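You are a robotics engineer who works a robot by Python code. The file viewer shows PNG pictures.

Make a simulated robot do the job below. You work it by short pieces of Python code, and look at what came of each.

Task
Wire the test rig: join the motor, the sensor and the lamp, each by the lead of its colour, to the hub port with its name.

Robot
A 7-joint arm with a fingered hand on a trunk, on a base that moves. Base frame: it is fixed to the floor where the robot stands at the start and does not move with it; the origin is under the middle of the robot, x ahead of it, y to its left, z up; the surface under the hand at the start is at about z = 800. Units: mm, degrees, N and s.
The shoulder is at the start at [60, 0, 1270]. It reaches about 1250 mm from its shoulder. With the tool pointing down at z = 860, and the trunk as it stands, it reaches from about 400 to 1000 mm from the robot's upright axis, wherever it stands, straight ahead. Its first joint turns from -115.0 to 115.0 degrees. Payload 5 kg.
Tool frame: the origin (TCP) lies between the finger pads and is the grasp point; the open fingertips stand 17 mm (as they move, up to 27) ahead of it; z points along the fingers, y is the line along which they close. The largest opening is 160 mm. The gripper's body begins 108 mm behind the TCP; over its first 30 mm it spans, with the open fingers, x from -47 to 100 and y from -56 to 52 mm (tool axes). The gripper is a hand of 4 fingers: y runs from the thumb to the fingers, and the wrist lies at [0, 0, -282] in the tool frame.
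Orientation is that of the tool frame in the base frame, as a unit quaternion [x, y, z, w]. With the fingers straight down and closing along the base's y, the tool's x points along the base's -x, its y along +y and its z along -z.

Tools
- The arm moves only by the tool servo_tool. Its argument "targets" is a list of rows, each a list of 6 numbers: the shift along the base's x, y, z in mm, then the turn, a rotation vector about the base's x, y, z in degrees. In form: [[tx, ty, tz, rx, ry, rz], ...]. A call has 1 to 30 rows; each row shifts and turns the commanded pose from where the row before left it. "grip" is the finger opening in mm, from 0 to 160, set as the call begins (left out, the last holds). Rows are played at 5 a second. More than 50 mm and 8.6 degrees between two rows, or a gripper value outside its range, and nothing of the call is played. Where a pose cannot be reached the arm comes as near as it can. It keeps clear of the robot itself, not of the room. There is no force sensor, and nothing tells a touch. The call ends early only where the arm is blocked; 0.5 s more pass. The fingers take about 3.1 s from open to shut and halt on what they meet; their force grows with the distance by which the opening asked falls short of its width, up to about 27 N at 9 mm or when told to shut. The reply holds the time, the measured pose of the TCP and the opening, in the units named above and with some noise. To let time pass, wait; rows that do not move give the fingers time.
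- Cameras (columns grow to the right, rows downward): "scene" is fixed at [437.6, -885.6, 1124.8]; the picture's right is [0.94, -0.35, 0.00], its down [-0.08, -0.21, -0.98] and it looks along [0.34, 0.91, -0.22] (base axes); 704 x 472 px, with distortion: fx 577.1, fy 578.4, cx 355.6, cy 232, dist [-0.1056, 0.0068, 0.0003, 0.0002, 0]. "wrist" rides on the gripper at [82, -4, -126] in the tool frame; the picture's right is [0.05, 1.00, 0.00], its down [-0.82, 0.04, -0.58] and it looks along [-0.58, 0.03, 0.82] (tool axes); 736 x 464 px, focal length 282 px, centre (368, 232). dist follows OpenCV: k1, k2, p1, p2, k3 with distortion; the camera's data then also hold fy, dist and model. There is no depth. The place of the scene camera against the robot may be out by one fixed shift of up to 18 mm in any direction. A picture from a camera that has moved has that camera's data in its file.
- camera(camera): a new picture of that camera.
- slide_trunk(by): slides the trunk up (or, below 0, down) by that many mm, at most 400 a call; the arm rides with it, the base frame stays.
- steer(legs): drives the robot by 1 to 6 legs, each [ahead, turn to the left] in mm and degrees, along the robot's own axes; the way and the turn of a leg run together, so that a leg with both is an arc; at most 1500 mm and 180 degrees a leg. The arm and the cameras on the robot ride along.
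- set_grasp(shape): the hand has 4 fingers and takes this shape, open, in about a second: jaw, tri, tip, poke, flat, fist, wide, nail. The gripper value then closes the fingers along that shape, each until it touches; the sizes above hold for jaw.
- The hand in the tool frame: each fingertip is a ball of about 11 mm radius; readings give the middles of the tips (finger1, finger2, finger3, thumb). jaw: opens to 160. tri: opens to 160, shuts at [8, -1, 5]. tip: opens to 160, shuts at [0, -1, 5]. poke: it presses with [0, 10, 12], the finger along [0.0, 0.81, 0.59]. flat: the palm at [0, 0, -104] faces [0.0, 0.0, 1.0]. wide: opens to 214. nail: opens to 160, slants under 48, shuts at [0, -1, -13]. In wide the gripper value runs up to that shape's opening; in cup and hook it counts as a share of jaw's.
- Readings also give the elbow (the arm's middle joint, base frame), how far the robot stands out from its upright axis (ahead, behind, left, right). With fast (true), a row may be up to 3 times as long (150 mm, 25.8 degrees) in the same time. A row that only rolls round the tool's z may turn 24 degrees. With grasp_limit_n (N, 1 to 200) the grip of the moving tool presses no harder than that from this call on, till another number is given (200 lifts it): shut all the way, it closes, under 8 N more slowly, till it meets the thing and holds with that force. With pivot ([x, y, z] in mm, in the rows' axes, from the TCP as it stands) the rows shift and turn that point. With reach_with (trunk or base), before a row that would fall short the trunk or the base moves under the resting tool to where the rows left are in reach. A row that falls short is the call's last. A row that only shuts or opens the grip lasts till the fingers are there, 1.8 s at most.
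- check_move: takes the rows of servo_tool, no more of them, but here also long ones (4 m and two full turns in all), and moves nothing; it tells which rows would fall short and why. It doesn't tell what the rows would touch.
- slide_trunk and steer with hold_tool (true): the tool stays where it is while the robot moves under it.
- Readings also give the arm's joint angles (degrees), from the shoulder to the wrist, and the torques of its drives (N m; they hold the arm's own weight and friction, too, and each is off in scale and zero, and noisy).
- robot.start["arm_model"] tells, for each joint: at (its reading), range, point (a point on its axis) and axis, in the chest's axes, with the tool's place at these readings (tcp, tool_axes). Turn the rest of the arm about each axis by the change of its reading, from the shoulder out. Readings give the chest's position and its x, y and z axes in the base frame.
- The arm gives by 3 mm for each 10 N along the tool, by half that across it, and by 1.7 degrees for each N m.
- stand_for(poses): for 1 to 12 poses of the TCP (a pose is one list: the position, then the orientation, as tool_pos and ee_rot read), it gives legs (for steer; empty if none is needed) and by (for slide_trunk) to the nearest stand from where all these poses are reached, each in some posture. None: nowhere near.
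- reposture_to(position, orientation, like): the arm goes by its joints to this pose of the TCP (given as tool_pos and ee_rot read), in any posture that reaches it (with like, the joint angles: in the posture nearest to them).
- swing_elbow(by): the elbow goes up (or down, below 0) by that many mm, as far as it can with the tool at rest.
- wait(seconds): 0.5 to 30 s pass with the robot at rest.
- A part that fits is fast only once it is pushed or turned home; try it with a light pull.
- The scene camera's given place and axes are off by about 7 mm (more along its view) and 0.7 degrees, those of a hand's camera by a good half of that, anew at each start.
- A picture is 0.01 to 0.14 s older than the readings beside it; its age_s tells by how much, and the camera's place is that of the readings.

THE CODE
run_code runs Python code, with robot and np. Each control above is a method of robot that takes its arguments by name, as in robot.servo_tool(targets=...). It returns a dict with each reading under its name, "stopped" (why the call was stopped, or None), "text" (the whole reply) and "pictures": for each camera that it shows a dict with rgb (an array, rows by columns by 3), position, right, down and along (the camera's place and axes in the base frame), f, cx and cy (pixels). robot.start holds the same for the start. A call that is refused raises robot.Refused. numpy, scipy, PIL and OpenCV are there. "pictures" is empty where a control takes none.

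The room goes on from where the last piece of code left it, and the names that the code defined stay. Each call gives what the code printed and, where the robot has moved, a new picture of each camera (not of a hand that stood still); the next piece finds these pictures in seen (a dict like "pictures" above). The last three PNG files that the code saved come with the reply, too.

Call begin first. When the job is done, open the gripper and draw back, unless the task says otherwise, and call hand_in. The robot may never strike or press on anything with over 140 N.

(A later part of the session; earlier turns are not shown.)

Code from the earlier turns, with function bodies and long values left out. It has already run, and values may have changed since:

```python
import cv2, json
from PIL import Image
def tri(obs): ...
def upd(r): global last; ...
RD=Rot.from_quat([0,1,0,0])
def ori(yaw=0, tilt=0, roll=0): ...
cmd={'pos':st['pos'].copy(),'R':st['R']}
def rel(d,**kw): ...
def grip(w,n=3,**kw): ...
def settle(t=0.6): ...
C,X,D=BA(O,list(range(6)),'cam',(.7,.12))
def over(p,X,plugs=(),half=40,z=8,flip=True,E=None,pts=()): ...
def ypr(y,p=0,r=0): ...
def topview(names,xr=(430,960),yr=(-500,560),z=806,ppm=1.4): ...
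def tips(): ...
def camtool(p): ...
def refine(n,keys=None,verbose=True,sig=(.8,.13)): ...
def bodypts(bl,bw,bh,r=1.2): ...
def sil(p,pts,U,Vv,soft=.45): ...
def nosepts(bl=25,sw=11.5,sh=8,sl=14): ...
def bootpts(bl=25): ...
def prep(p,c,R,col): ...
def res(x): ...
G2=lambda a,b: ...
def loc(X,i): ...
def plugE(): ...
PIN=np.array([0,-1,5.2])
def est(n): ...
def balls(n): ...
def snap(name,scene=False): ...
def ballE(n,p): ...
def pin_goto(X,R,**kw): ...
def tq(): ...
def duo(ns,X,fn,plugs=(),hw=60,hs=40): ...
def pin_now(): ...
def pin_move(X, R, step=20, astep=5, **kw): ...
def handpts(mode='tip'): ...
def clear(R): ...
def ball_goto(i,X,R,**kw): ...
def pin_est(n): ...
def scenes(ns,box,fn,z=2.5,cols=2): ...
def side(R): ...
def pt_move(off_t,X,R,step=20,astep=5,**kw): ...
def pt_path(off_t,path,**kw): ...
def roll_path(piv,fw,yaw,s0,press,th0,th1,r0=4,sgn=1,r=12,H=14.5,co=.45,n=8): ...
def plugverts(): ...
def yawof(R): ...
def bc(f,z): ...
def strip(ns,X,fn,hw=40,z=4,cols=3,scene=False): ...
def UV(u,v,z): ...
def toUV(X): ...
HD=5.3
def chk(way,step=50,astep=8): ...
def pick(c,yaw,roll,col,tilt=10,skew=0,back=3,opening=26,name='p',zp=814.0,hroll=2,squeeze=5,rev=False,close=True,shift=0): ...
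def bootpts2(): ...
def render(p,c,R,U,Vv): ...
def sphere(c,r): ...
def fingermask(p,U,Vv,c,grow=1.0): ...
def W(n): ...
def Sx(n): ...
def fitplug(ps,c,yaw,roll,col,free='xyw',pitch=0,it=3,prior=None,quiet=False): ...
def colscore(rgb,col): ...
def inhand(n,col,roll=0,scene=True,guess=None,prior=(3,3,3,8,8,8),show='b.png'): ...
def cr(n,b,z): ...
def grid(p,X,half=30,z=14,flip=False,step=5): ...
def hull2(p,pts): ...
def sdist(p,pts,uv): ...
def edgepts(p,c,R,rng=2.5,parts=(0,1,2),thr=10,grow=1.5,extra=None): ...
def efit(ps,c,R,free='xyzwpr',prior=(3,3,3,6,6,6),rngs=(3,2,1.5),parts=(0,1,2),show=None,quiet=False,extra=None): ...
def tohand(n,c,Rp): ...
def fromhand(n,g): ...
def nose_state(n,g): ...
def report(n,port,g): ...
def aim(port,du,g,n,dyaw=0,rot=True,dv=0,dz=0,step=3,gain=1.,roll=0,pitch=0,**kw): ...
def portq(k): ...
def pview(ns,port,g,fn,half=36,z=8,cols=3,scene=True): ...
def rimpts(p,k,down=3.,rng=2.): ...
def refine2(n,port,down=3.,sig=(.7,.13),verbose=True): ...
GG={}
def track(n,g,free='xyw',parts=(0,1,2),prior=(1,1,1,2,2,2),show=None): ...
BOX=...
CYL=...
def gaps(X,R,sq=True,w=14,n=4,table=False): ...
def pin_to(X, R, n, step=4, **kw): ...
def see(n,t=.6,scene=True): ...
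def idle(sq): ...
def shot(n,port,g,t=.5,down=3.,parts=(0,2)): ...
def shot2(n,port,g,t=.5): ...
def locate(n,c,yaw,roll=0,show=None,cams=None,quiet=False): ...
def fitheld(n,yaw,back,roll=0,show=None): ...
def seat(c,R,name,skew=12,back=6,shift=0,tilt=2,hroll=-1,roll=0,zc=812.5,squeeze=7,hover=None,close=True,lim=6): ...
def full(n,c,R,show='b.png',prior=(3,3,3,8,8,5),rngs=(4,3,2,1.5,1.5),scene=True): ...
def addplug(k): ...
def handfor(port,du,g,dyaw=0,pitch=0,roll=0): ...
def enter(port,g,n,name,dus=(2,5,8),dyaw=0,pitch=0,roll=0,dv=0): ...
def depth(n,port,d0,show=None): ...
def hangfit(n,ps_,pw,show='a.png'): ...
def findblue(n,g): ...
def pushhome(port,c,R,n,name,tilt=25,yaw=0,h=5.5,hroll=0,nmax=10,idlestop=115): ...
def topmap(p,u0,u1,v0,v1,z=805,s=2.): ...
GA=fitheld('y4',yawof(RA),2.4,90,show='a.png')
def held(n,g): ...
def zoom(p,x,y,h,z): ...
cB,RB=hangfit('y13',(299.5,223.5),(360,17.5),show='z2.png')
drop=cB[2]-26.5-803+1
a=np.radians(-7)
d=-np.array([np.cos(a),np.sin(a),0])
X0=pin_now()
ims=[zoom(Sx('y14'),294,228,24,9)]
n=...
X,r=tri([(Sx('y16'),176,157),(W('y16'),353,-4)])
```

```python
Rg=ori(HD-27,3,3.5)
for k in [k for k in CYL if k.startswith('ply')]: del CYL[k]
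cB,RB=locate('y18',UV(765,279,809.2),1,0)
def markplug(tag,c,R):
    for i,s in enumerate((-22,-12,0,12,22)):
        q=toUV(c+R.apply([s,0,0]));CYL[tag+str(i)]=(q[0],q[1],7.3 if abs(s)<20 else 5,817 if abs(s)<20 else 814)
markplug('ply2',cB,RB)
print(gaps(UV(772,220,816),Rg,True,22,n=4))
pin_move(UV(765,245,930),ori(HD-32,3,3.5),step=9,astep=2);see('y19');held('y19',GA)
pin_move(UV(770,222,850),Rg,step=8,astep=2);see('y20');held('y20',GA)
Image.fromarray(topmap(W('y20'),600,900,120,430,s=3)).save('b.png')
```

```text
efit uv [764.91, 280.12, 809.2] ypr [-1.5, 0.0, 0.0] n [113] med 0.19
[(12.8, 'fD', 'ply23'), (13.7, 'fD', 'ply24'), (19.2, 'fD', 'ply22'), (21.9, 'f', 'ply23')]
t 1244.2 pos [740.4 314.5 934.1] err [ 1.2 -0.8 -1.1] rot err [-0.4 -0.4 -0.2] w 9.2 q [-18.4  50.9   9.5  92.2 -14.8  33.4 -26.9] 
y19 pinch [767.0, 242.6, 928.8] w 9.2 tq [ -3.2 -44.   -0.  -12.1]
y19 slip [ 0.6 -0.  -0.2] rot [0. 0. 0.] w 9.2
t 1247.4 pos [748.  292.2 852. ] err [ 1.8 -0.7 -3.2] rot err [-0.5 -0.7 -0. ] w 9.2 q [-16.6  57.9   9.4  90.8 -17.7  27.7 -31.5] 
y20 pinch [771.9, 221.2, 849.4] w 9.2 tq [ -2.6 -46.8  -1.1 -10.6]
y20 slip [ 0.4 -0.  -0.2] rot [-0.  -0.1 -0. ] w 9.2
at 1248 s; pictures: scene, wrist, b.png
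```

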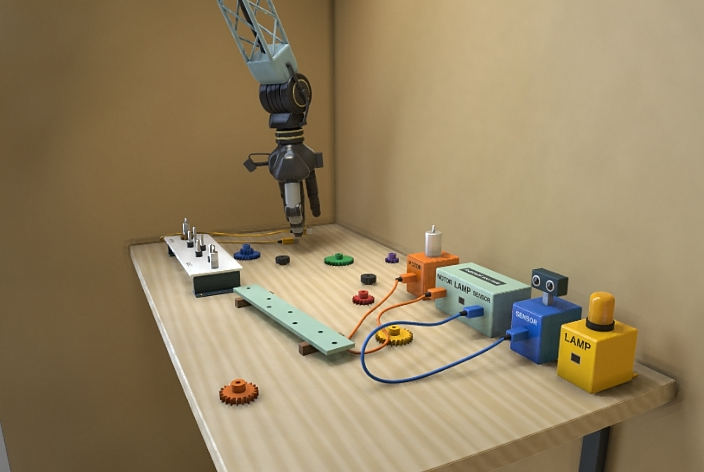

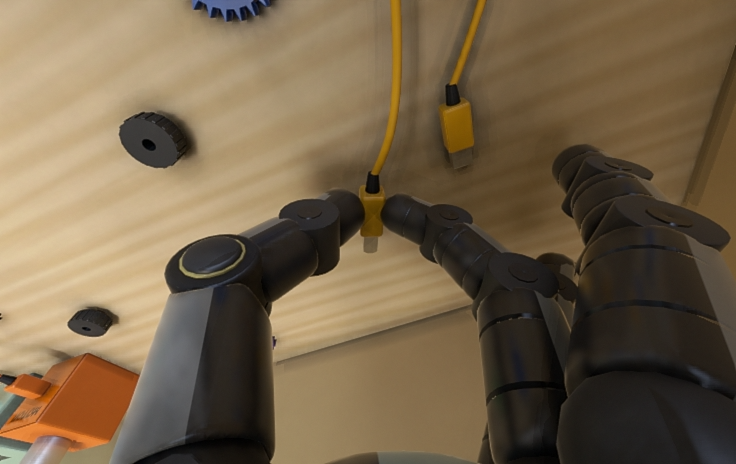

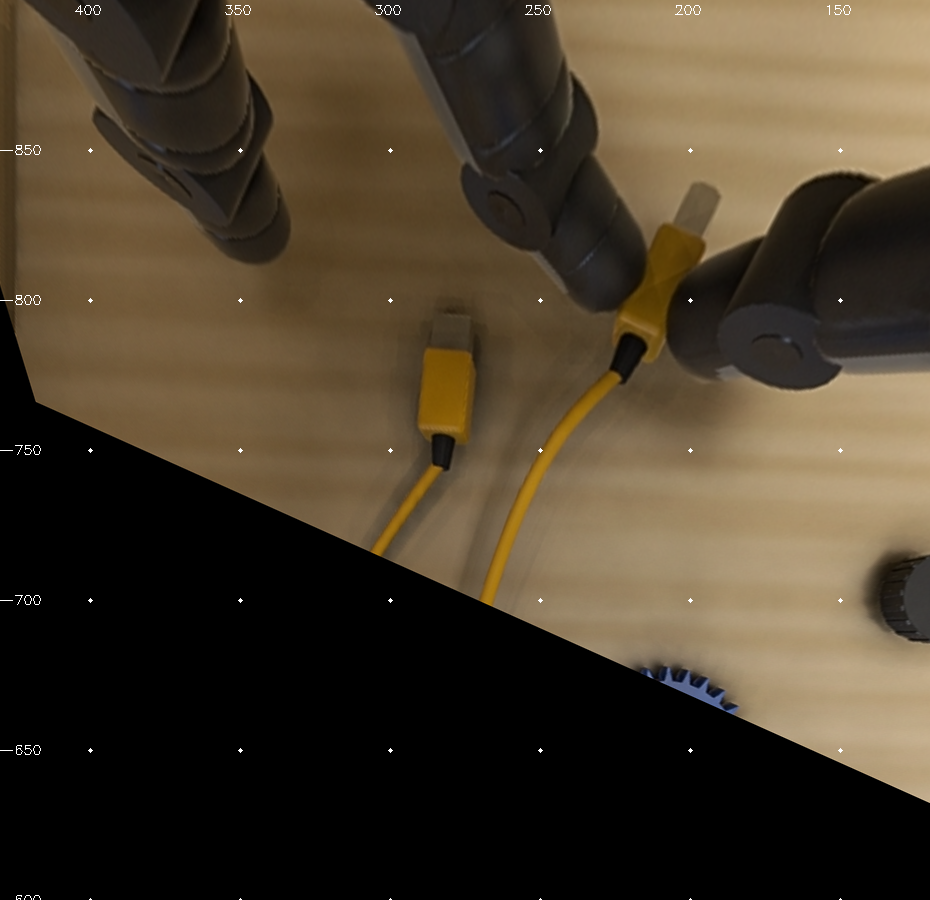

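```python
pin_to(UV(768,213,826),Rg,'y20',step=5);see('y21')
pin_to(UV(768,213,817),Rg,'y21',step=2.5);see('y22')
grip(24,5,grasp_limit_n=200)
rel(np.array([0,0,45.]),step=8,quiet=True);see('y23')
pin_move(UV(690,280,980),ori(HD-12,-15,0),step=20);see('y24')
Image.fromarray(topmap(W('y24'),440,880,120,450,s=2.2)).save('a.png')
```

```text
t 1249.5 pos [744.7 284.2 828.4] err [ 1.6 -0.2 -3.4] rot err [-0.4 -0.7 -0. ] w 9.2 q [-16.4  59.6   8.8  91.2 -18.1  25.6 -31.5] 
y21 pinch [766.7, 214.1, 824.9] w 9.2 tq [ -2.  -46.4   0.1 -11.4]
t 1252.2 pos [744.9 282.5 822.1] err [ 0.4 -0.9 -1.8] rot err [-0.4 -0.7 -0. ] w 9.2 q [-16.4  60.3   8.7  90.8 -18.2  25.3 -31.5] 
y22 pinch [768.7, 211.2, 817.9] w 9.2 tq [ -2.5 -44.5  -0.9 -10.5]
t 1254.8 pos [744.9 282.5 822. ] err [ 0.4 -0.9 -1.9] rot err [-0.4 -0.7 -0. ] w 24.2 q [-16.4  60.3   8.7  90.8 -18.2  25.2 -31.5] 
y23 pinch [768.4, 211.9, 863.3] w 24.2 tq [ -1.2 -45.8  -0.2 -11.1]
t 1259.4 pos [665.4 341.1 983.6] err [ 2.8 -2.3 -1.4] rot err [ 0.2 -0.7  0.3] w 24.2 q [-10.7  51.6  23.8  87.9 -12.6  55.9 -47.5] 
y24 pinch [690.9, 277.8, 979.9] w 24.2 tq [ -2.2 -44.    2.5 -11.6]
at 1260 s; pictures: scene, wrist, a.png
```

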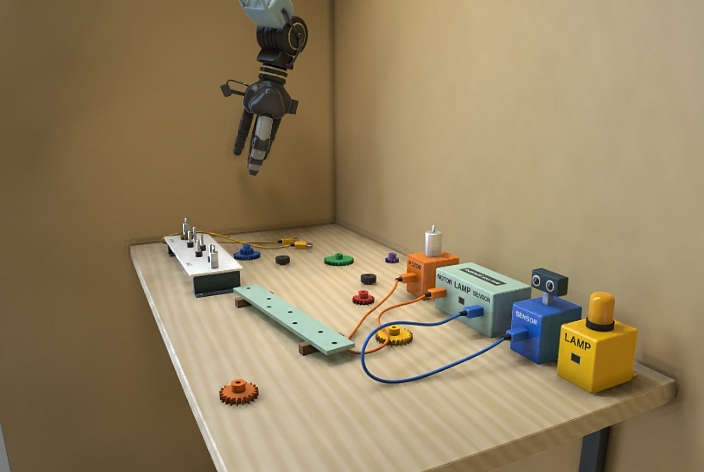

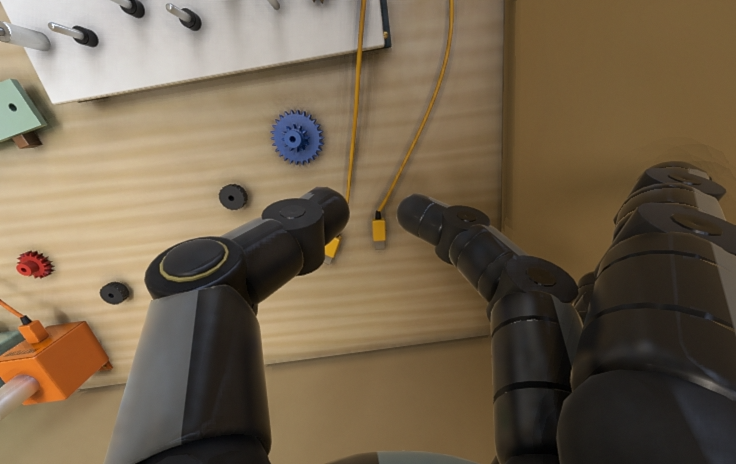

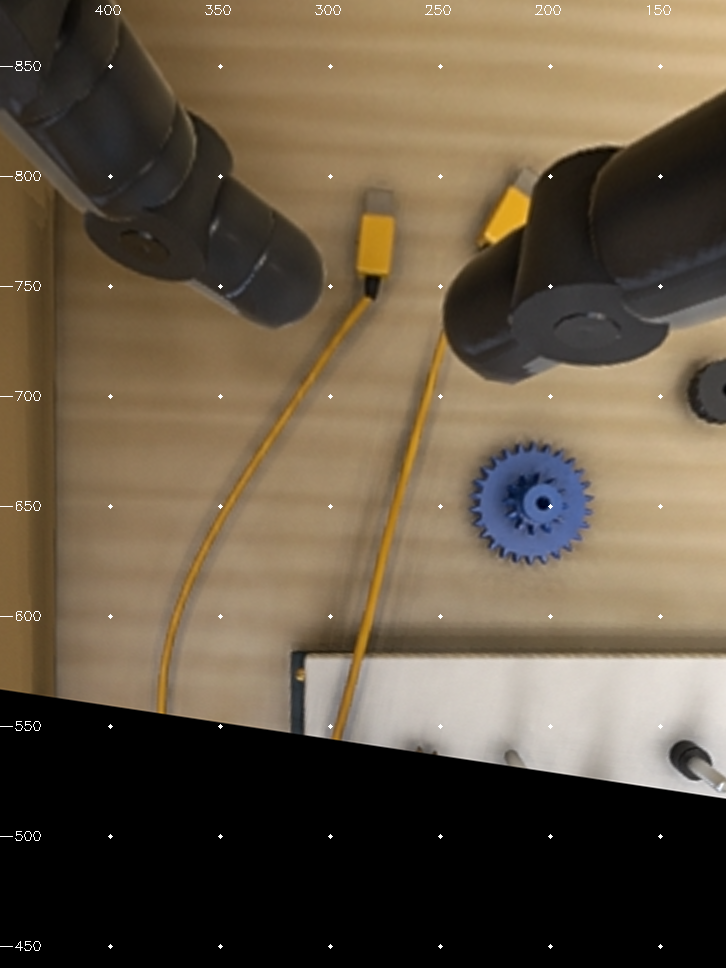

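```python
grip(60,5)
pin_move(UV(735,250,890),ori(HD-12,0,0),step=15);see('y25')
cB,RB=locate('y25',cB,yawof(RB),0)
for roll in (0,90):
    cA,RA=locate('y25',UV(778,220,810),-28,roll,show='z%d.png'%roll)
Image.fromarray(topmap(W('y25'),690,830,170,340,z=812,s=6)).save('b.png')
```

```text
t 1261.9 pos [663.5 342.  984.2] err [ 0.9 -1.4 -0.8] rot err [ 0.2 -0.6  0.3] w 58.7 q [-10.7  51.6  23.8  88.  -12.5  55.8 -47.5] 
t 1264.0 pos [710.4 315.9 894.8] err [ 1.5 -1.9 -0.4] rot err [-0.  -0.6  0. ] w 59.0 q [-15.7  54.4  14.8  92.6 -21.6  35.3 -41.1] 
y25 pinch [735.5, 249.4, 889.9] w 59.0 tq [ -1.3 -44.8   2.3 -10.6]
efit uv [764.41, 281.42, 809.2] ypr [0.3, 0.0, 0.0] n [166] med 0.23
efit uv [775.78, 223.26, 809.2] ypr [-25.0, 0.0, 0.0] n [145] med 0.27
efit uv [774.63, 223.08, 810.3] ypr [-27.0, 0.0, 90.0] n [127] med 0.24
at 1265 s; pictures: scene, wrist, z0.png, z90.png, b.png
```

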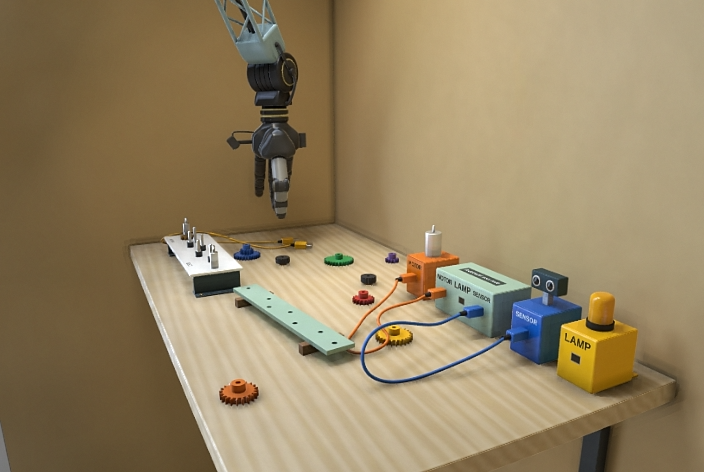

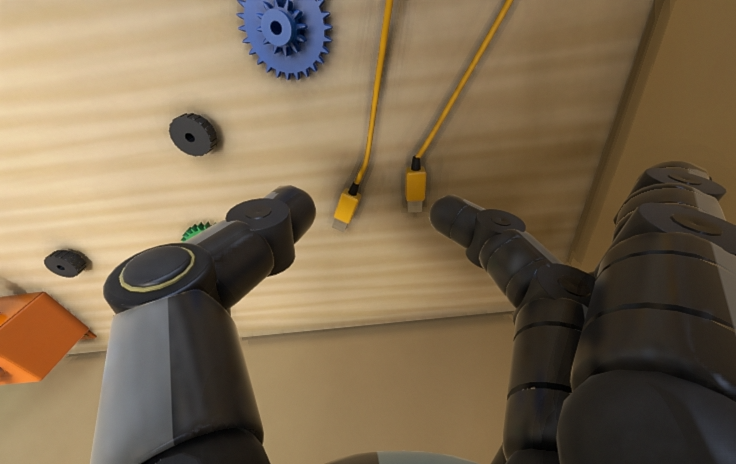

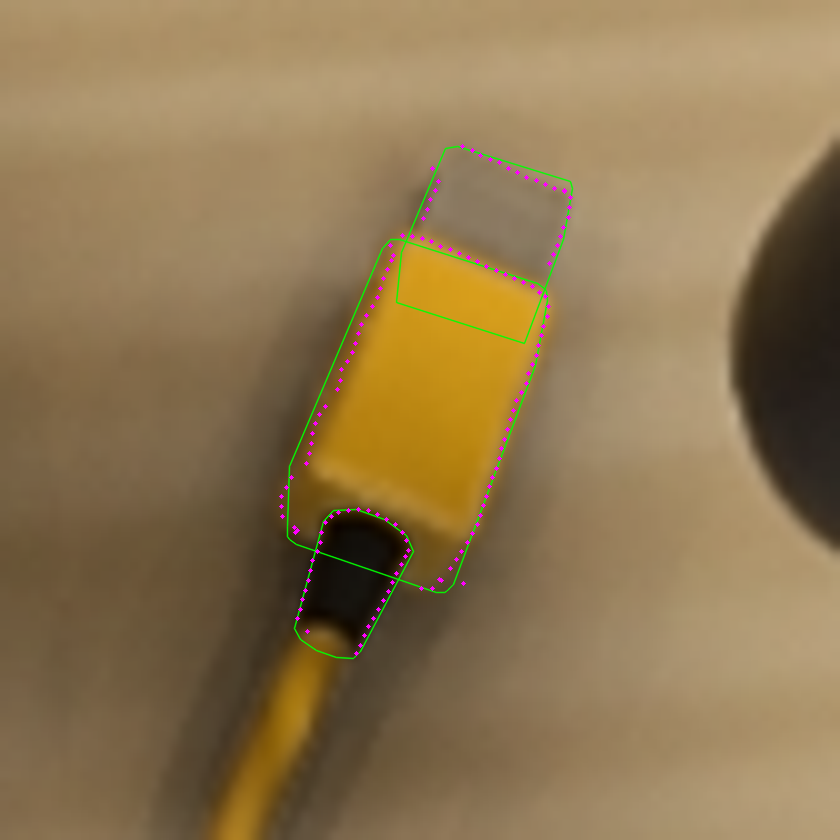

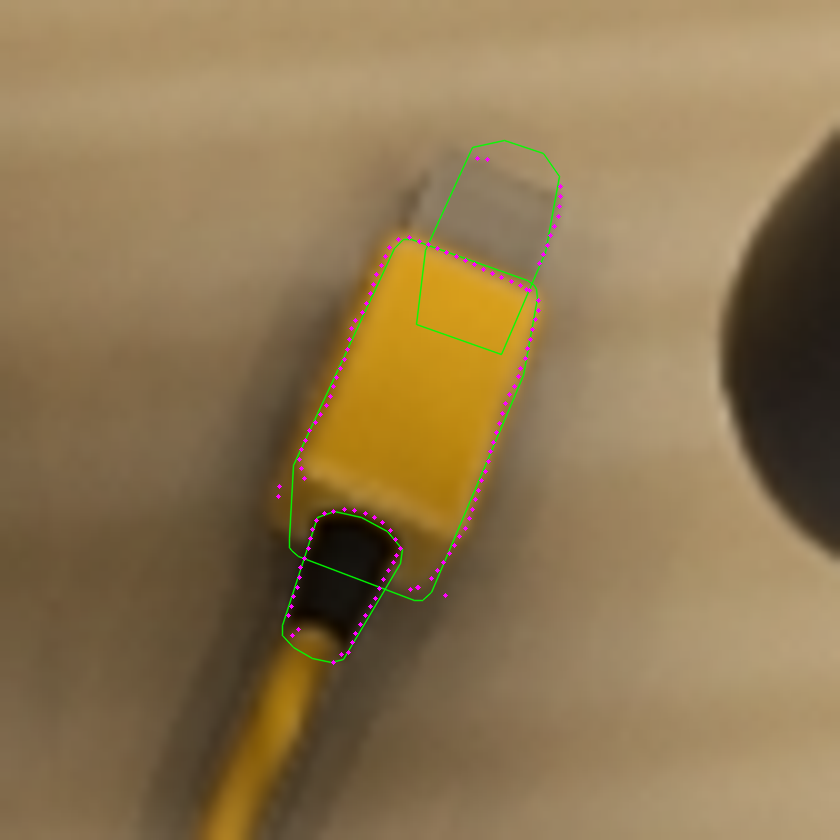

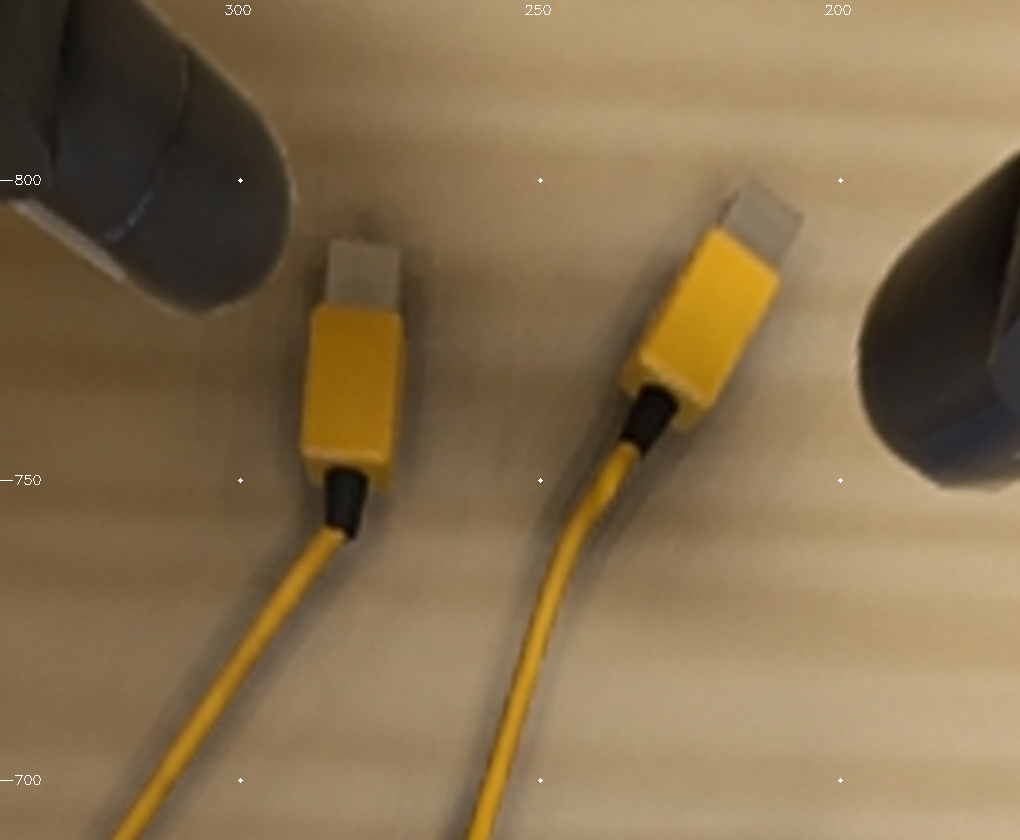

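```python
cA,RA=locate('y25',UV(776,223,810),-25,0,quiet=True)
markplug('ply2',cB,RB);BOX['gbox']=(438,585,0,318,803,880)
Rg=ori(yawof(RA)+16,2,-1);X=cA-side(RA)[0]*5.5;X[2]=812.5
for w in (22,24,26): print(w,gaps(X,Rg,True,w,n=4))
grip(24,5)
pin_to(np.r_[X[:2],840],Rg,'y25',step=10);see('y26')
cA,RA=locate('y26',cA,yawof(RA),0,show='a.png')
c,R=efit([W('y26'),W('y25')],cA,RA,prior=(3,3,3,10,10,15),rngs=(3,2,1.5,1.5),show='b.png')
```

```text
22 [(0.5, 'fD', 'ply23'), (4.1, 'fD', 'ply24'), (5.4, 'fD', 'ply22'), (14.1, 'fD', 'ply21')]
24 [(0.2, 'fD', 'ply23'), (3.6, 'fD', 'ply24'), (5.1, 'fD', 'ply22'), (13.9, 'fD', 'ply21')]
26 [(-0.2, 'fD', 'ply23'), (3.2, 'fD', 'ply24'), (4.8, 'fD', 'ply22'), (13.5, 'f', 'ply23')]
t 1266.8 pos [710.2 316.4 894.9] err [ 1.3 -1.4 -0.3] rot err [-0.  -0.6  0. ] w 24.0 q [-15.8  54.4  14.8  92.7 -21.6  35.3 -41.1] 
t 1268.6 pos [746.9 296.  843.5] err [ 0.6 -2.  -1.8] rot err [-0.1 -0.2  0.2] w 24.0 q [-16.1  60.3  12.   87.1 -22.8  33.9 -40.3] 
y26 pinch [772.3, 224.9, 841.1] w 24.0 tq [ -2.  -46.8   0.4 -11.2]
efit uv [777.84, 222.15, 809.2] ypr [-25.7, 0.0, 0.0] n [187] med 0.18
efit uv [776.09, 222.55, 812.14] ypr [-24.9, 1.9, 5.1] n [186, 108] med 0.24
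at 1269 s; pictures: scene, wrist, a.png, b.png
```

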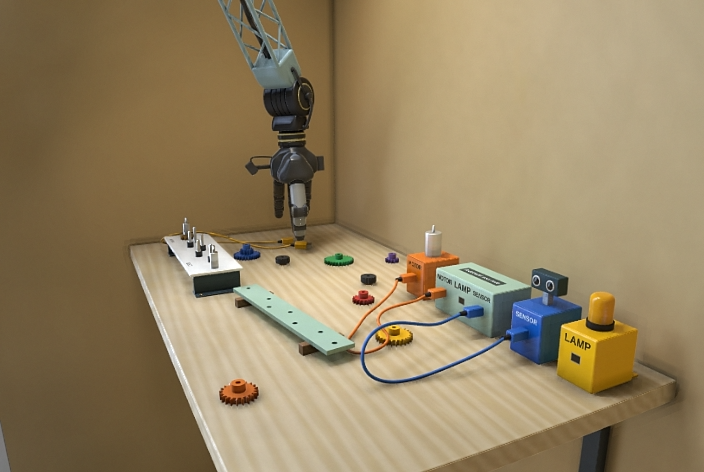

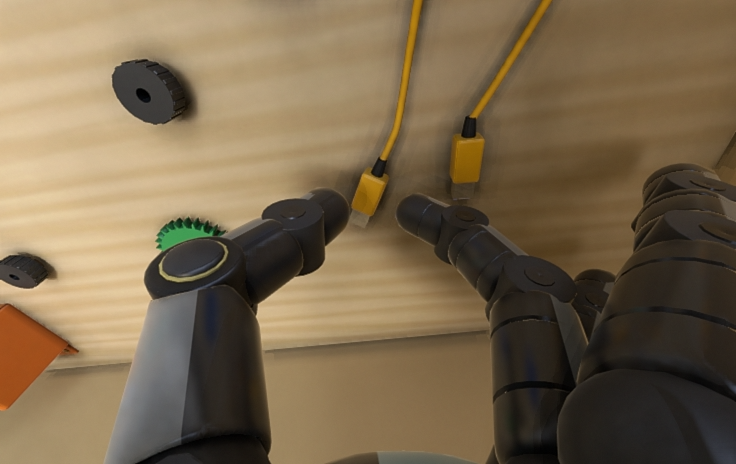

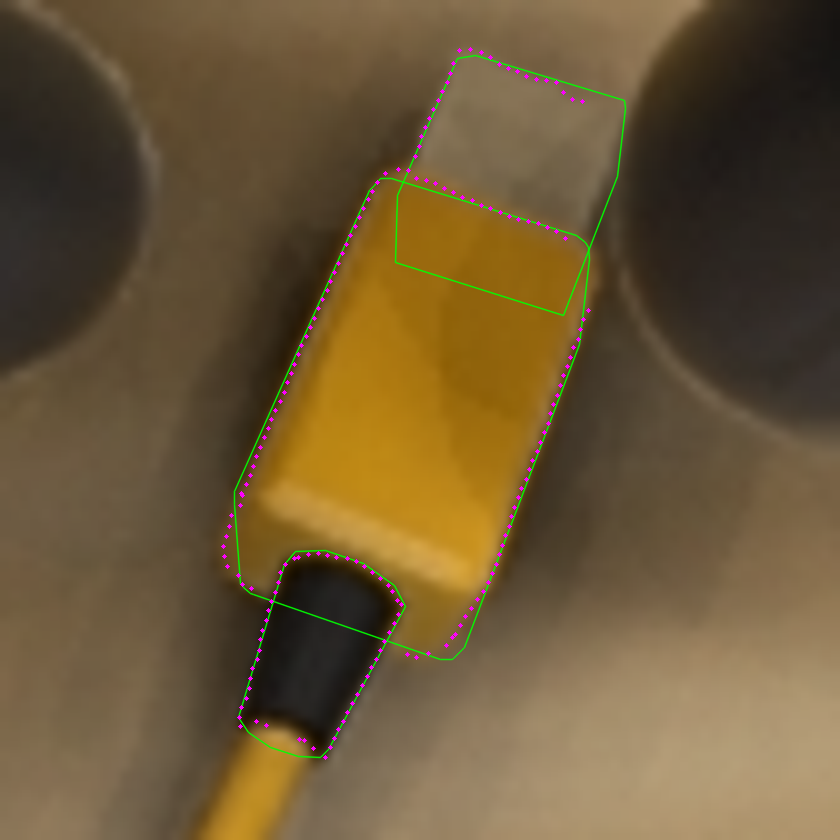

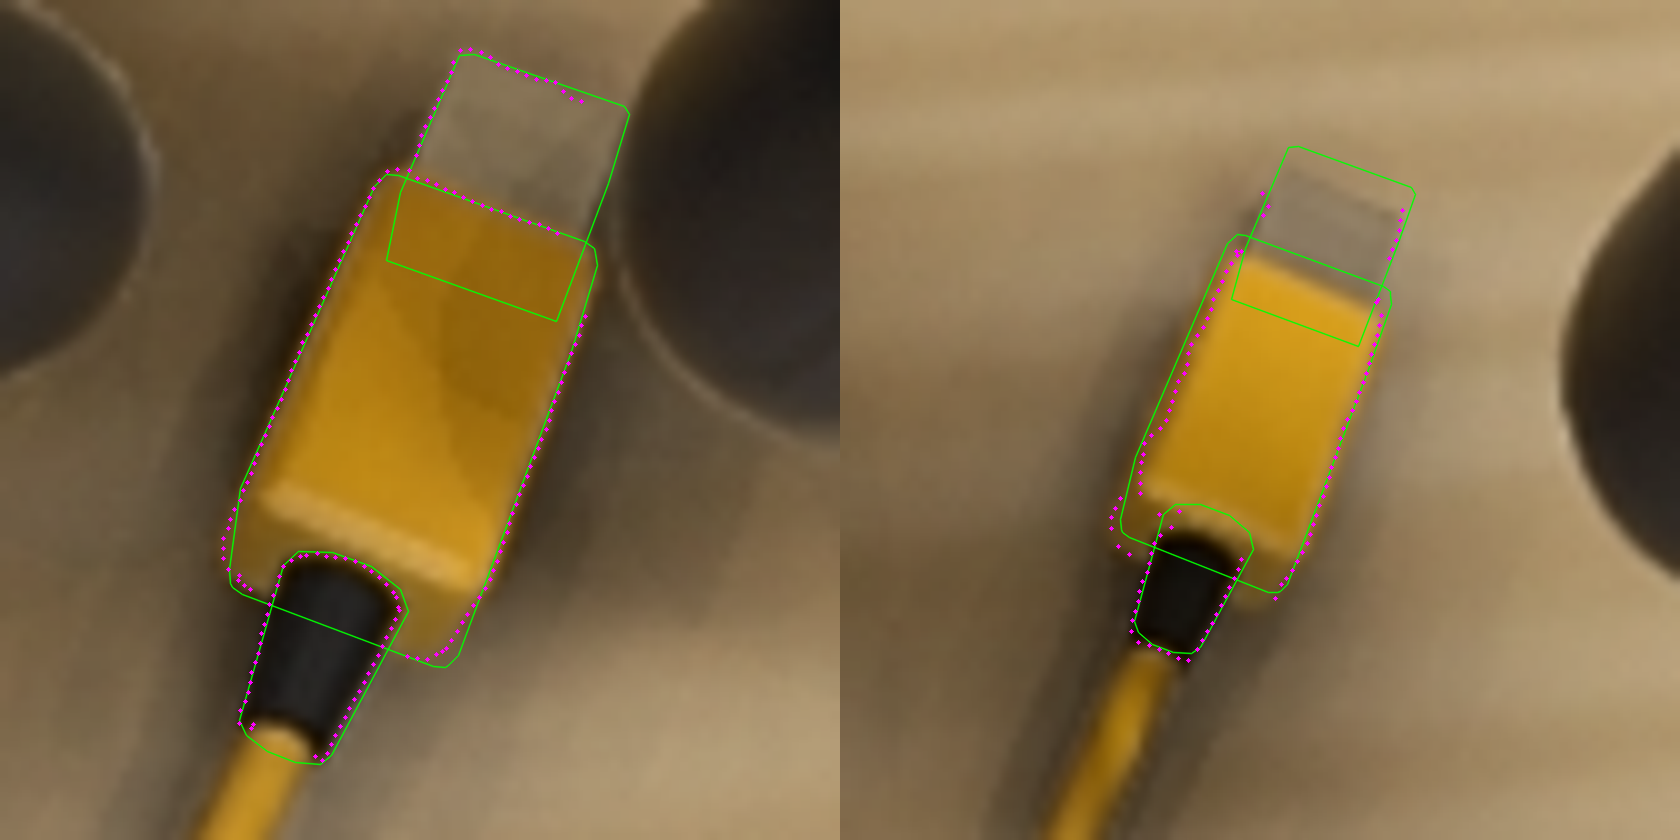

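```python
for r0 in (0,6,12,18):
    z=803+6.2*np.cos(np.radians(r0))+7.3*np.sin(np.radians(r0))
    c,R=efit([W('y26')],np.r_[cA[:2],z],ypr(yawof(RA),0,r0),'xyw',prior=(3,3,3,10,10,15),rngs=(3,2,1.5,1.5))
c,R=efit([W('y26')],np.r_[cA[:2],810.3],ypr(yawof(RA),0,12),prior=(3,3,1,10,10,15),rngs=(3,2,1.5,1.5),show='a.png')
```

```text
efit uv [777.81, 222.16, 809.2] ypr [-25.7, 0.0, 0.0] n [185] med 0.17
efit uv [777.46, 222.34, 809.93] ypr [-25.3, 0.0, 6.0] n [188] med 0.19
efit uv [777.22, 222.67, 810.58] ypr [-24.7, 0.0, 12.0] n [188] med 0.21
efit uv [776.82, 222.75, 811.15] ypr [-24.8, 0.0, 18.0] n [186] med 0.19
efit uv [775.13, 223.16, 814.13] ypr [-24.3, 3.5, 12.1] n [188] med 0.16
at 1269 s; pictures: a.png
```

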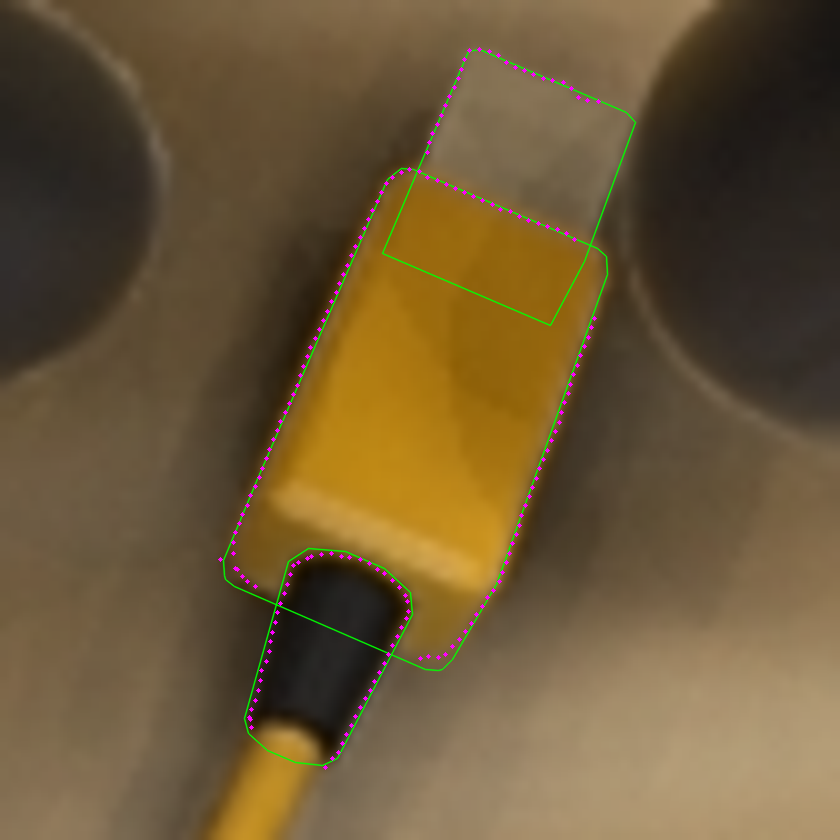

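```python
cA=np.r_[UV(777.2,222.6,810)[:2],809.2];RA=ypr(-24.8)
seat(cA,RA,'y3',skew=15,back=5.5,shift=0,hroll=-1,hover='y26',close=False)
grip(7,5,grasp_limit_n=6);see('y33',1.2);print(last['fingertips'])
G=fitheld('y33',-20,5.5,0)
G=full('y33',*fromhand('y33',G),scene=False,prior=(3,3,1,8,8,10),show='a.png')
```

```text
gaps [(4.4, 'fD', 'ply23'), (7.6, 'fD', 'ply24'), (9.4, 'fD', 'ply22')]
t 1270.6 pos [747.5 297.5 822.2] err [ 1.1 -0.9 -3. ] rot err [-0.3 -0.2  0.1] w 24.0 q [-16.7  62.1  11.2  86.2 -22.8  32.9 -39.2] 
y31 pinch [772.7, 225.3, 819.8] w 24.0 tq [ -2.8 -47.4   0.3  -9.6]
efit uv [777.56, 221.88, 809.2] ypr [-25.6, 0.0, 0.0] n [182] med 0.22
t 1272.2 pos [746.3 298.  818.9] err [-0.3  0.2  1. ] rot err [-0.1 -0.1  0.1] w 24.8 q [-16.7  62.6  11.3  85.9 -22.8  32.5 -39.2] 
y32 pinch [772.4, 226.9, 814.4] w 24.4 tq [ -2.2 -43.6  -0.8  -9. ]
efit uv [777.12, 222.61, 809.2] ypr [-25.7, 0.0, 0.0] n [184] med 0.26
pinch in plug [-6.2  1.3  5.2]
t 1274.4 pos [747.5 296.4 817.4] err [ 0.9 -1.4 -0.5] rot err [-0.4 -0.4  0.1] w 14.6 q [-16.8  62.6  11.   85.8 -22.9  32.9 -39.1] 
y33 pinch [771.2, 224.9, 815.0] w 14.6 tq [ -4.  -44.    1.3 -10.4]
[[29.7, 99.2, 2.6], [0.5, 15.6, 5.4], [-30.5, 104.8, 1.3], [-0.3, -19.5, 4.1]]
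efit uv [776.86, 223.35, 809.2] ypr [-21.0, 0.0, 0.0] n [146] med 0.17
pinch in plug [-5.7 -1.1  5.8] skew 11.4 balls z [814.4 816.6]
efit uv [777.5, 223.22, 808.23] ypr [-20.8, 1.5, -1.5] n [142] med 0.1
pinch in plug [-6.6 -1.4  6.6] skew 11.2 balls [[-10.2, 14.8, 6.3], [-2.8, -19.5, 7.7]]
at 1276 s; pictures: scene, wrist, a.png
```

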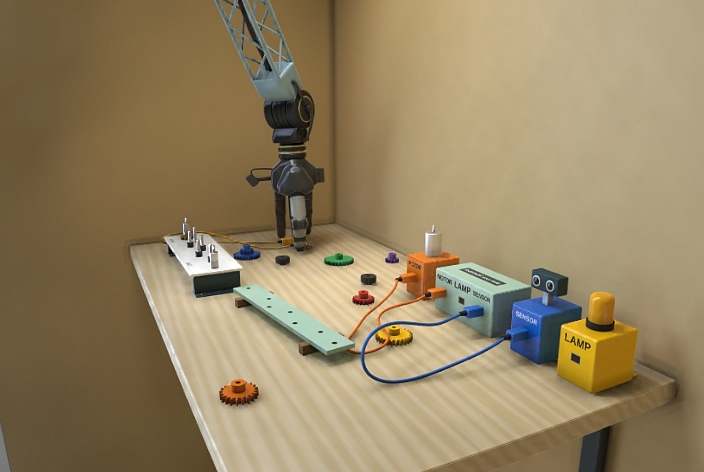

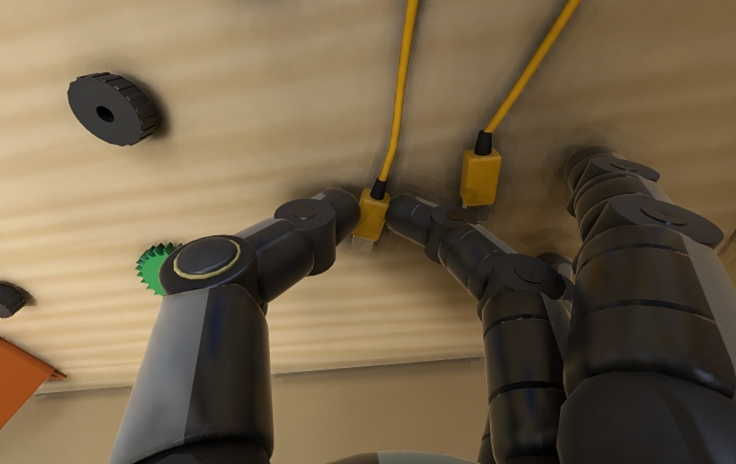

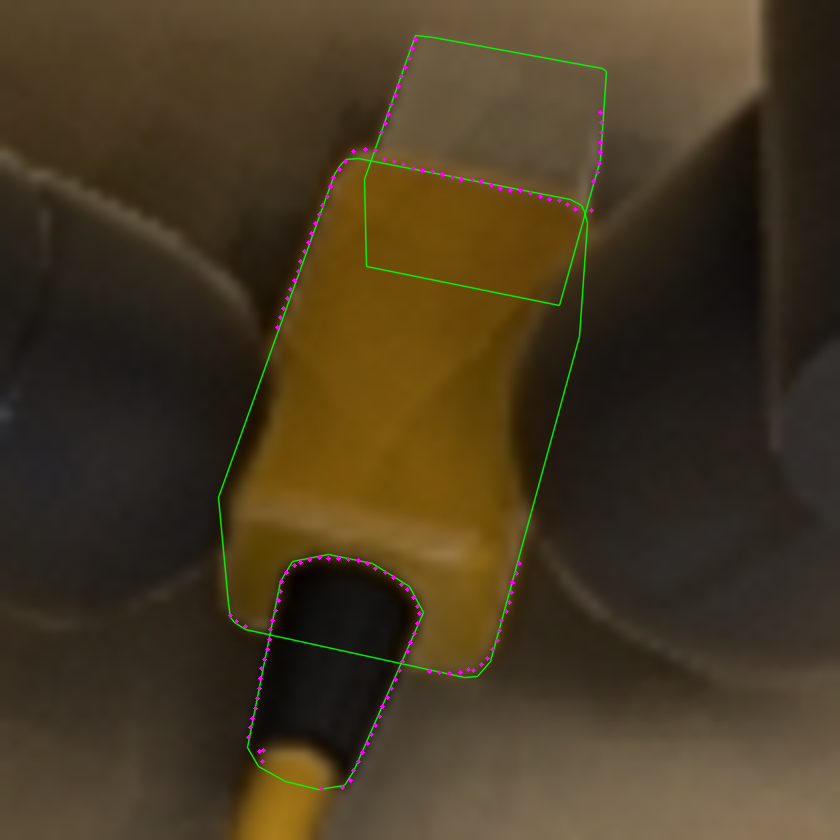

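```python
print('PIN',PIN,'G',G[0])
ks=list(GG.keys());print(len(ks))
prev=None
for k in ks:
    g=GG[k]
    if prev is None or np.linalg.norm(g[0]-prev)>.9:
        print(k,np.round(g[0],1),np.round((RD*g[1]).as_euler('ZYX',degrees=True),1));prev=g[0]
```

```text
PIN [ 0.  -1.   5.2] G [-6.2 -0.9 12.2]
78
m0 [-2.3 -2.5 13.3] [-6.1 10.1 -3.6]
m11 [-3.8 -2.7 13.6] [-6.6 10.1 -3.7]
m12 [-4.6 -3.2 13.7] [-6.9 10.  -3.7]
m13 [-1.7 -2.2 13.2] [-6.2 10.1 -3.6]
m20 [-3.7 -4.2 13.5] [-10.3   9.8  -4.3]
m21 [-6.  -0.8 10.7] [-1.1  2.8  1.3]
m50 [-4.7 -0.7 10.6] [-0.4  2.8  1.3]
m61 [-3.1 -0.7 10.5] [-0.9  2.8  1.3]
m63 [-4.  -0.9 10.6] [-1.1  2.8  1.3]
a50 [-5.  -2.3  8.7] [-8.3 10.5 -1.5]
b53 [-4.5 -2.2 10. ] [-10.2   3.    0.8]
b57 [-4.8 -1.6 11.6] [-8.1  2.6  5.4]
b58 [-3.8 -1.6 10. ] [-8.   3.   4.7]
b64 [-4.9 -1.5 11.6] [-7.4  3.2  3.1]
c37 [-4.7 -2.9 11.7] [-8.4  1.8 -2.6]
c4k2 [-3.8 -2.  11.7] [-4.6  2.2 -2.3]
y5 [-2.5 -0.9 11. ] [ 1.3  3.4 86.7]
y16 [-3.4 -0.7 11.1] [ 1.3  3.4 86.7]
at 1276 s; pictures: none, as the robot has not moved
```

```python
grip(7,2,grasp_limit_n=10);see('y34');G=full('y34',*fromhand('y34',G),scene=False,prior=(2,2,1,5,5,5),show=None)
rel(np.array([0,0,20.]),step=3,quiet=True);see('y35',1.0);print(last['fingertips'])
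G=full('y35',*fromhand('y35',G),scene=False,prior=(2,2,1.5,5,5,5),show='a.png');print(G[0])
```

```text
t 1276.4 pos [747.5 296.5 817.2] err [ 0.9 -1.3 -0.7] rot err [-0.4 -0.4  0.1] w 14.6 q [-16.8  62.6  11.   85.8 -22.9  32.8 -39.1] 
y34 pinch [771.3, 225.2, 814.9] w 14.6 tq [ -2.5 -43.8   0.1  -9.3]
efit uv [777.66, 223.5, 808.19] ypr [-19.9, 1.5, -1.5] n [129] med 0.09
pinch in plug [-6.7 -1.4  6.5] skew 10.3 balls [[-10.1, 14.9, 6.2], [-3.6, -17.9, 7.7]]
y35 pinch [773.0, 226.1, 832.8] w 13.9 tq [ -2.4 -47.2   0.2 -10.5]
[[30.6, 95.8, 4.7], [0.5, 15.6, 5.4], [-29.3, 104.7, 0.0], [-0.2, -17.8, 4.1]]
efit uv [779.52, 224.65, 825.92] ypr [-19.5, 1.4, 1.0] n [150] med 0.11
pinch in plug [-6.7 -1.3  6.8] skew 9.8 balls [[-10.0, 14.9, 5.8], [-3.8, -17.8, 8.6]]
[-6.4 -0.5 12.4]
at 1280 s; pictures: scene, wrist, a.png
```

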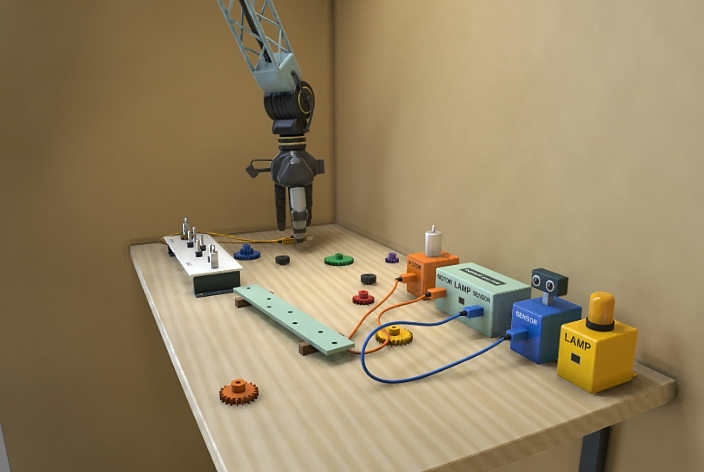

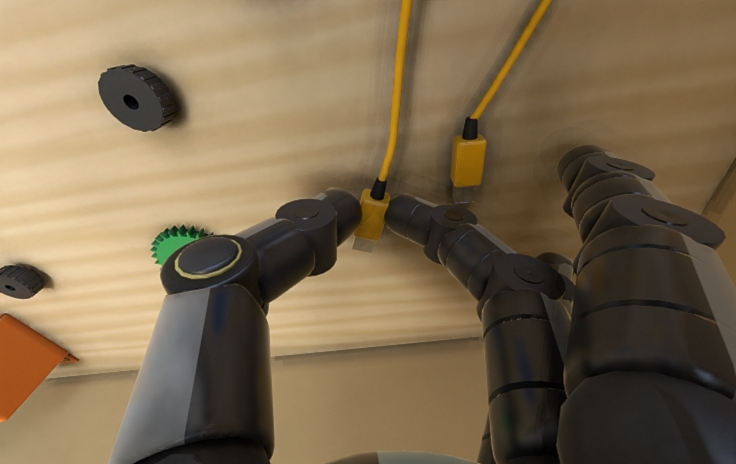

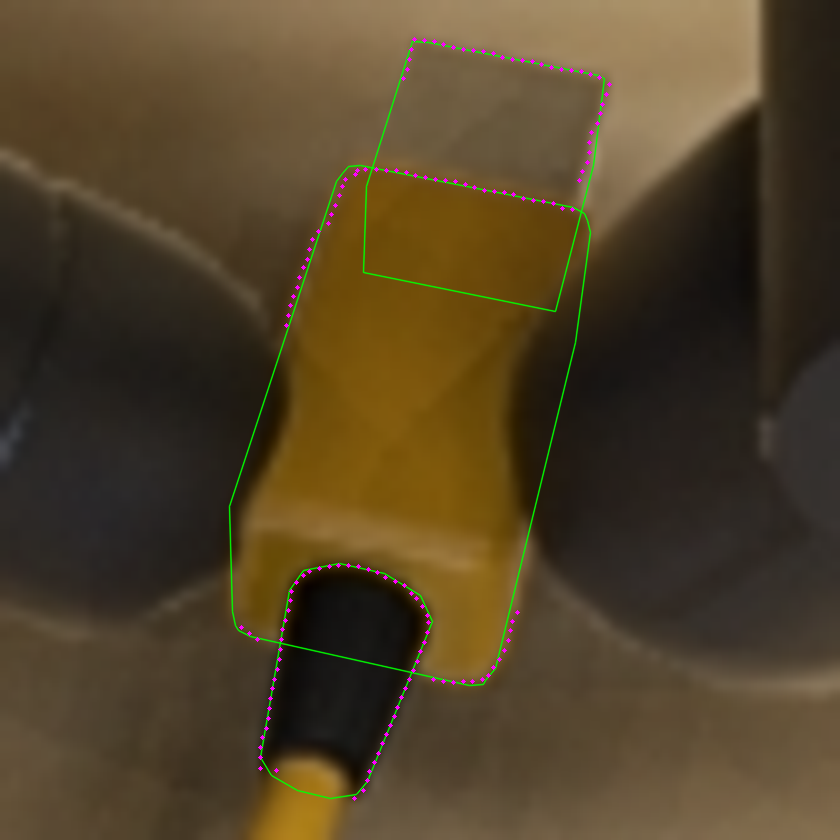

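```python
GA=G
for i in range(3):
    settle(3.3);n='y36%d'%i;snap(n,False);D[n]=np.zeros(6);held(n,GA)
    c,R=efit([W(n)],*fromhand(n,GA),prior=(2,2,2,5,5,5),rngs=(2,1.5),quiet=True);g=tohand(n,c,R);print('   ',np.round(g[0],2),np.round((RD*g[1]).as_euler('ZYX',degrees=True),1))
Image.fromarray(np.hstack([zoom(W(n),372,215,45,8) for n in('y35','y362')])).save('b.png')
```

```text
y360 slip [ 0. -0.  0.] rot [ 0. -0. -0.] w 13.9
    [-6.4 -0.6 12.4] [-9.8  3.8  1.6]
y361 slip [0. 0. 0.] rot [-0.  0.  0.] w 13.9
    [-6.4 -0.5 12.3] [-9.8  3.9  1.5]
y362 slip [0. 0. 0.] rot [-0.  0.  0.] w 13.9
    [-6.4 -0.5 12.3] [-9.8  3.9  1.6]
at 1290 s; pictures: scene, wrist, b.png
```

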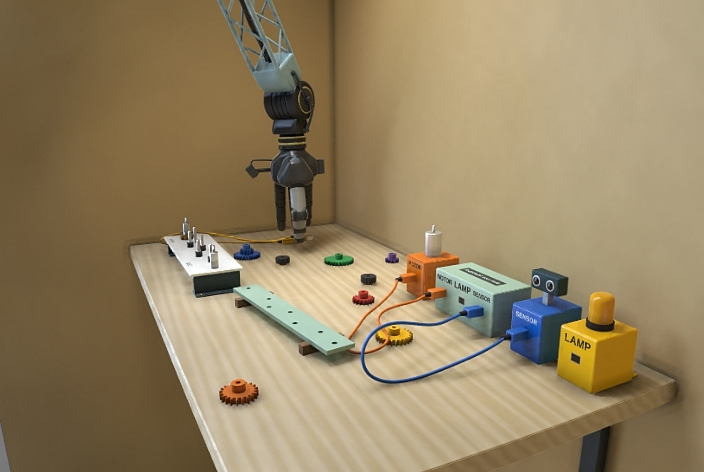

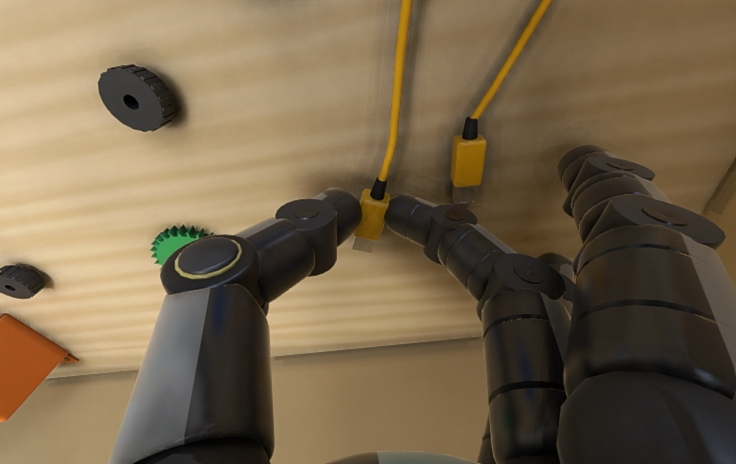

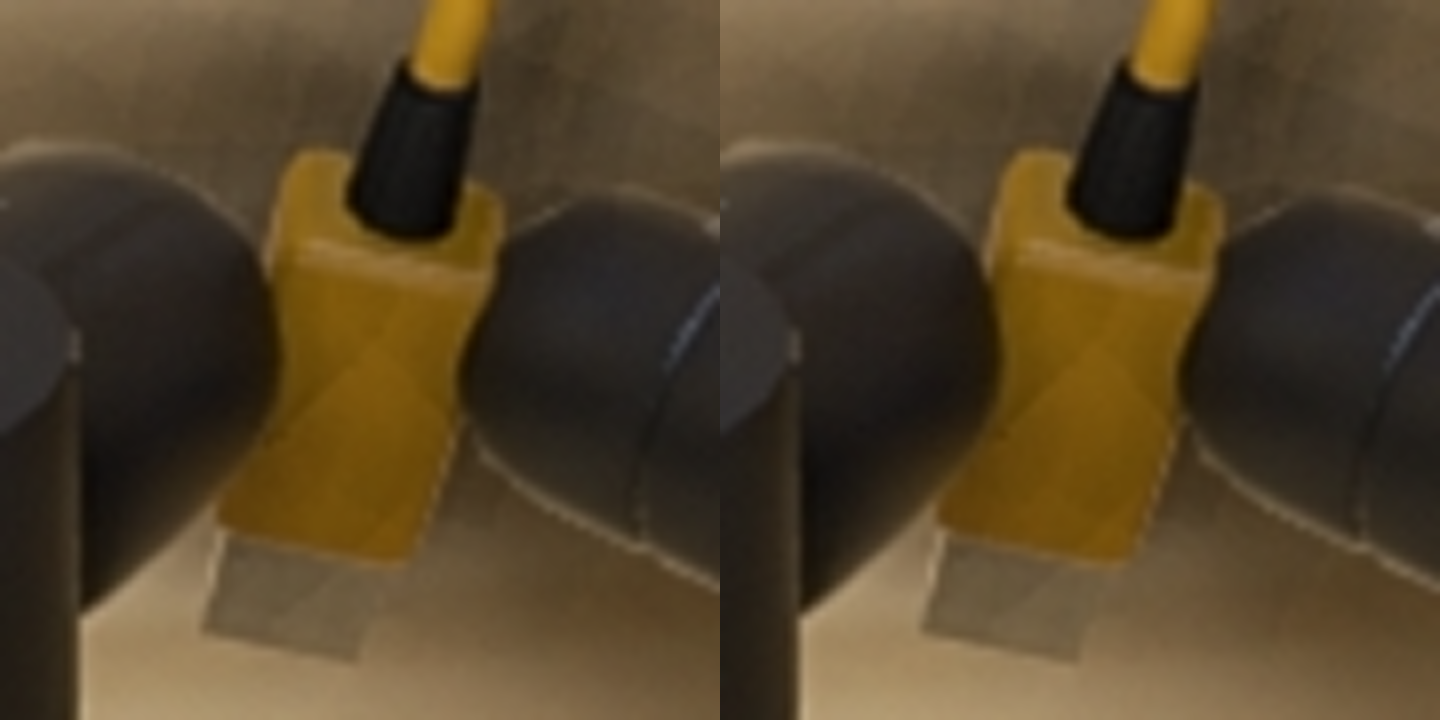

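```python
def held2(n,g):
    c,R=efit([W(n)],*fromhand(n,g),prior=(2,2,2,5,5,5),rngs=(2,1.5),quiet=True);h=tohand(n,c,R)
    d=h[0]-g[0];print('   held',np.round(h[0],1),np.round((RD*h[1]).as_euler('ZYX',degrees=True),1),'d',np.round(d,1),'w',last['width']);return np.linalg.norm(d)
Rg=cmd['R'];ims=[]
for i,X in enumerate((UV(780,245,900),UV(785,268,1050),UV(800,270,1230))):
    pin_move(X,Rg,step=11);n='y4%d'%i;see(n);ims.append(cv2.resize(Sx(n)['rgb'][30:300,130:370],None,fx=2.5,fy=2.5,interpolation=cv2.INTER_CUBIC))
    if held2(n,GA)>1.2: break
Image.fromarray(np.hstack(ims)).save('a.png')
```

```text
t 1292.0 pos [755.2 316.8 903.7] err [ 1.2 -0.3 -1.5] rot err [-0.2 -0.3  0.1] w 13.9 q [-16.6  56.3  13.2  85.8 -21.2  39.2 -39.9] 
y40 pinch [782.2, 244.4, 899.8] w 13.9 tq [ -2.  -45.8   0.3 -10.6]
   held [-7.3 -0.5 13.4] [-9.7  3.4  2.6] d [-0.8  0.   1. ] w 13.9
at 1293 s; pictures: scene, wrist, a.png
```

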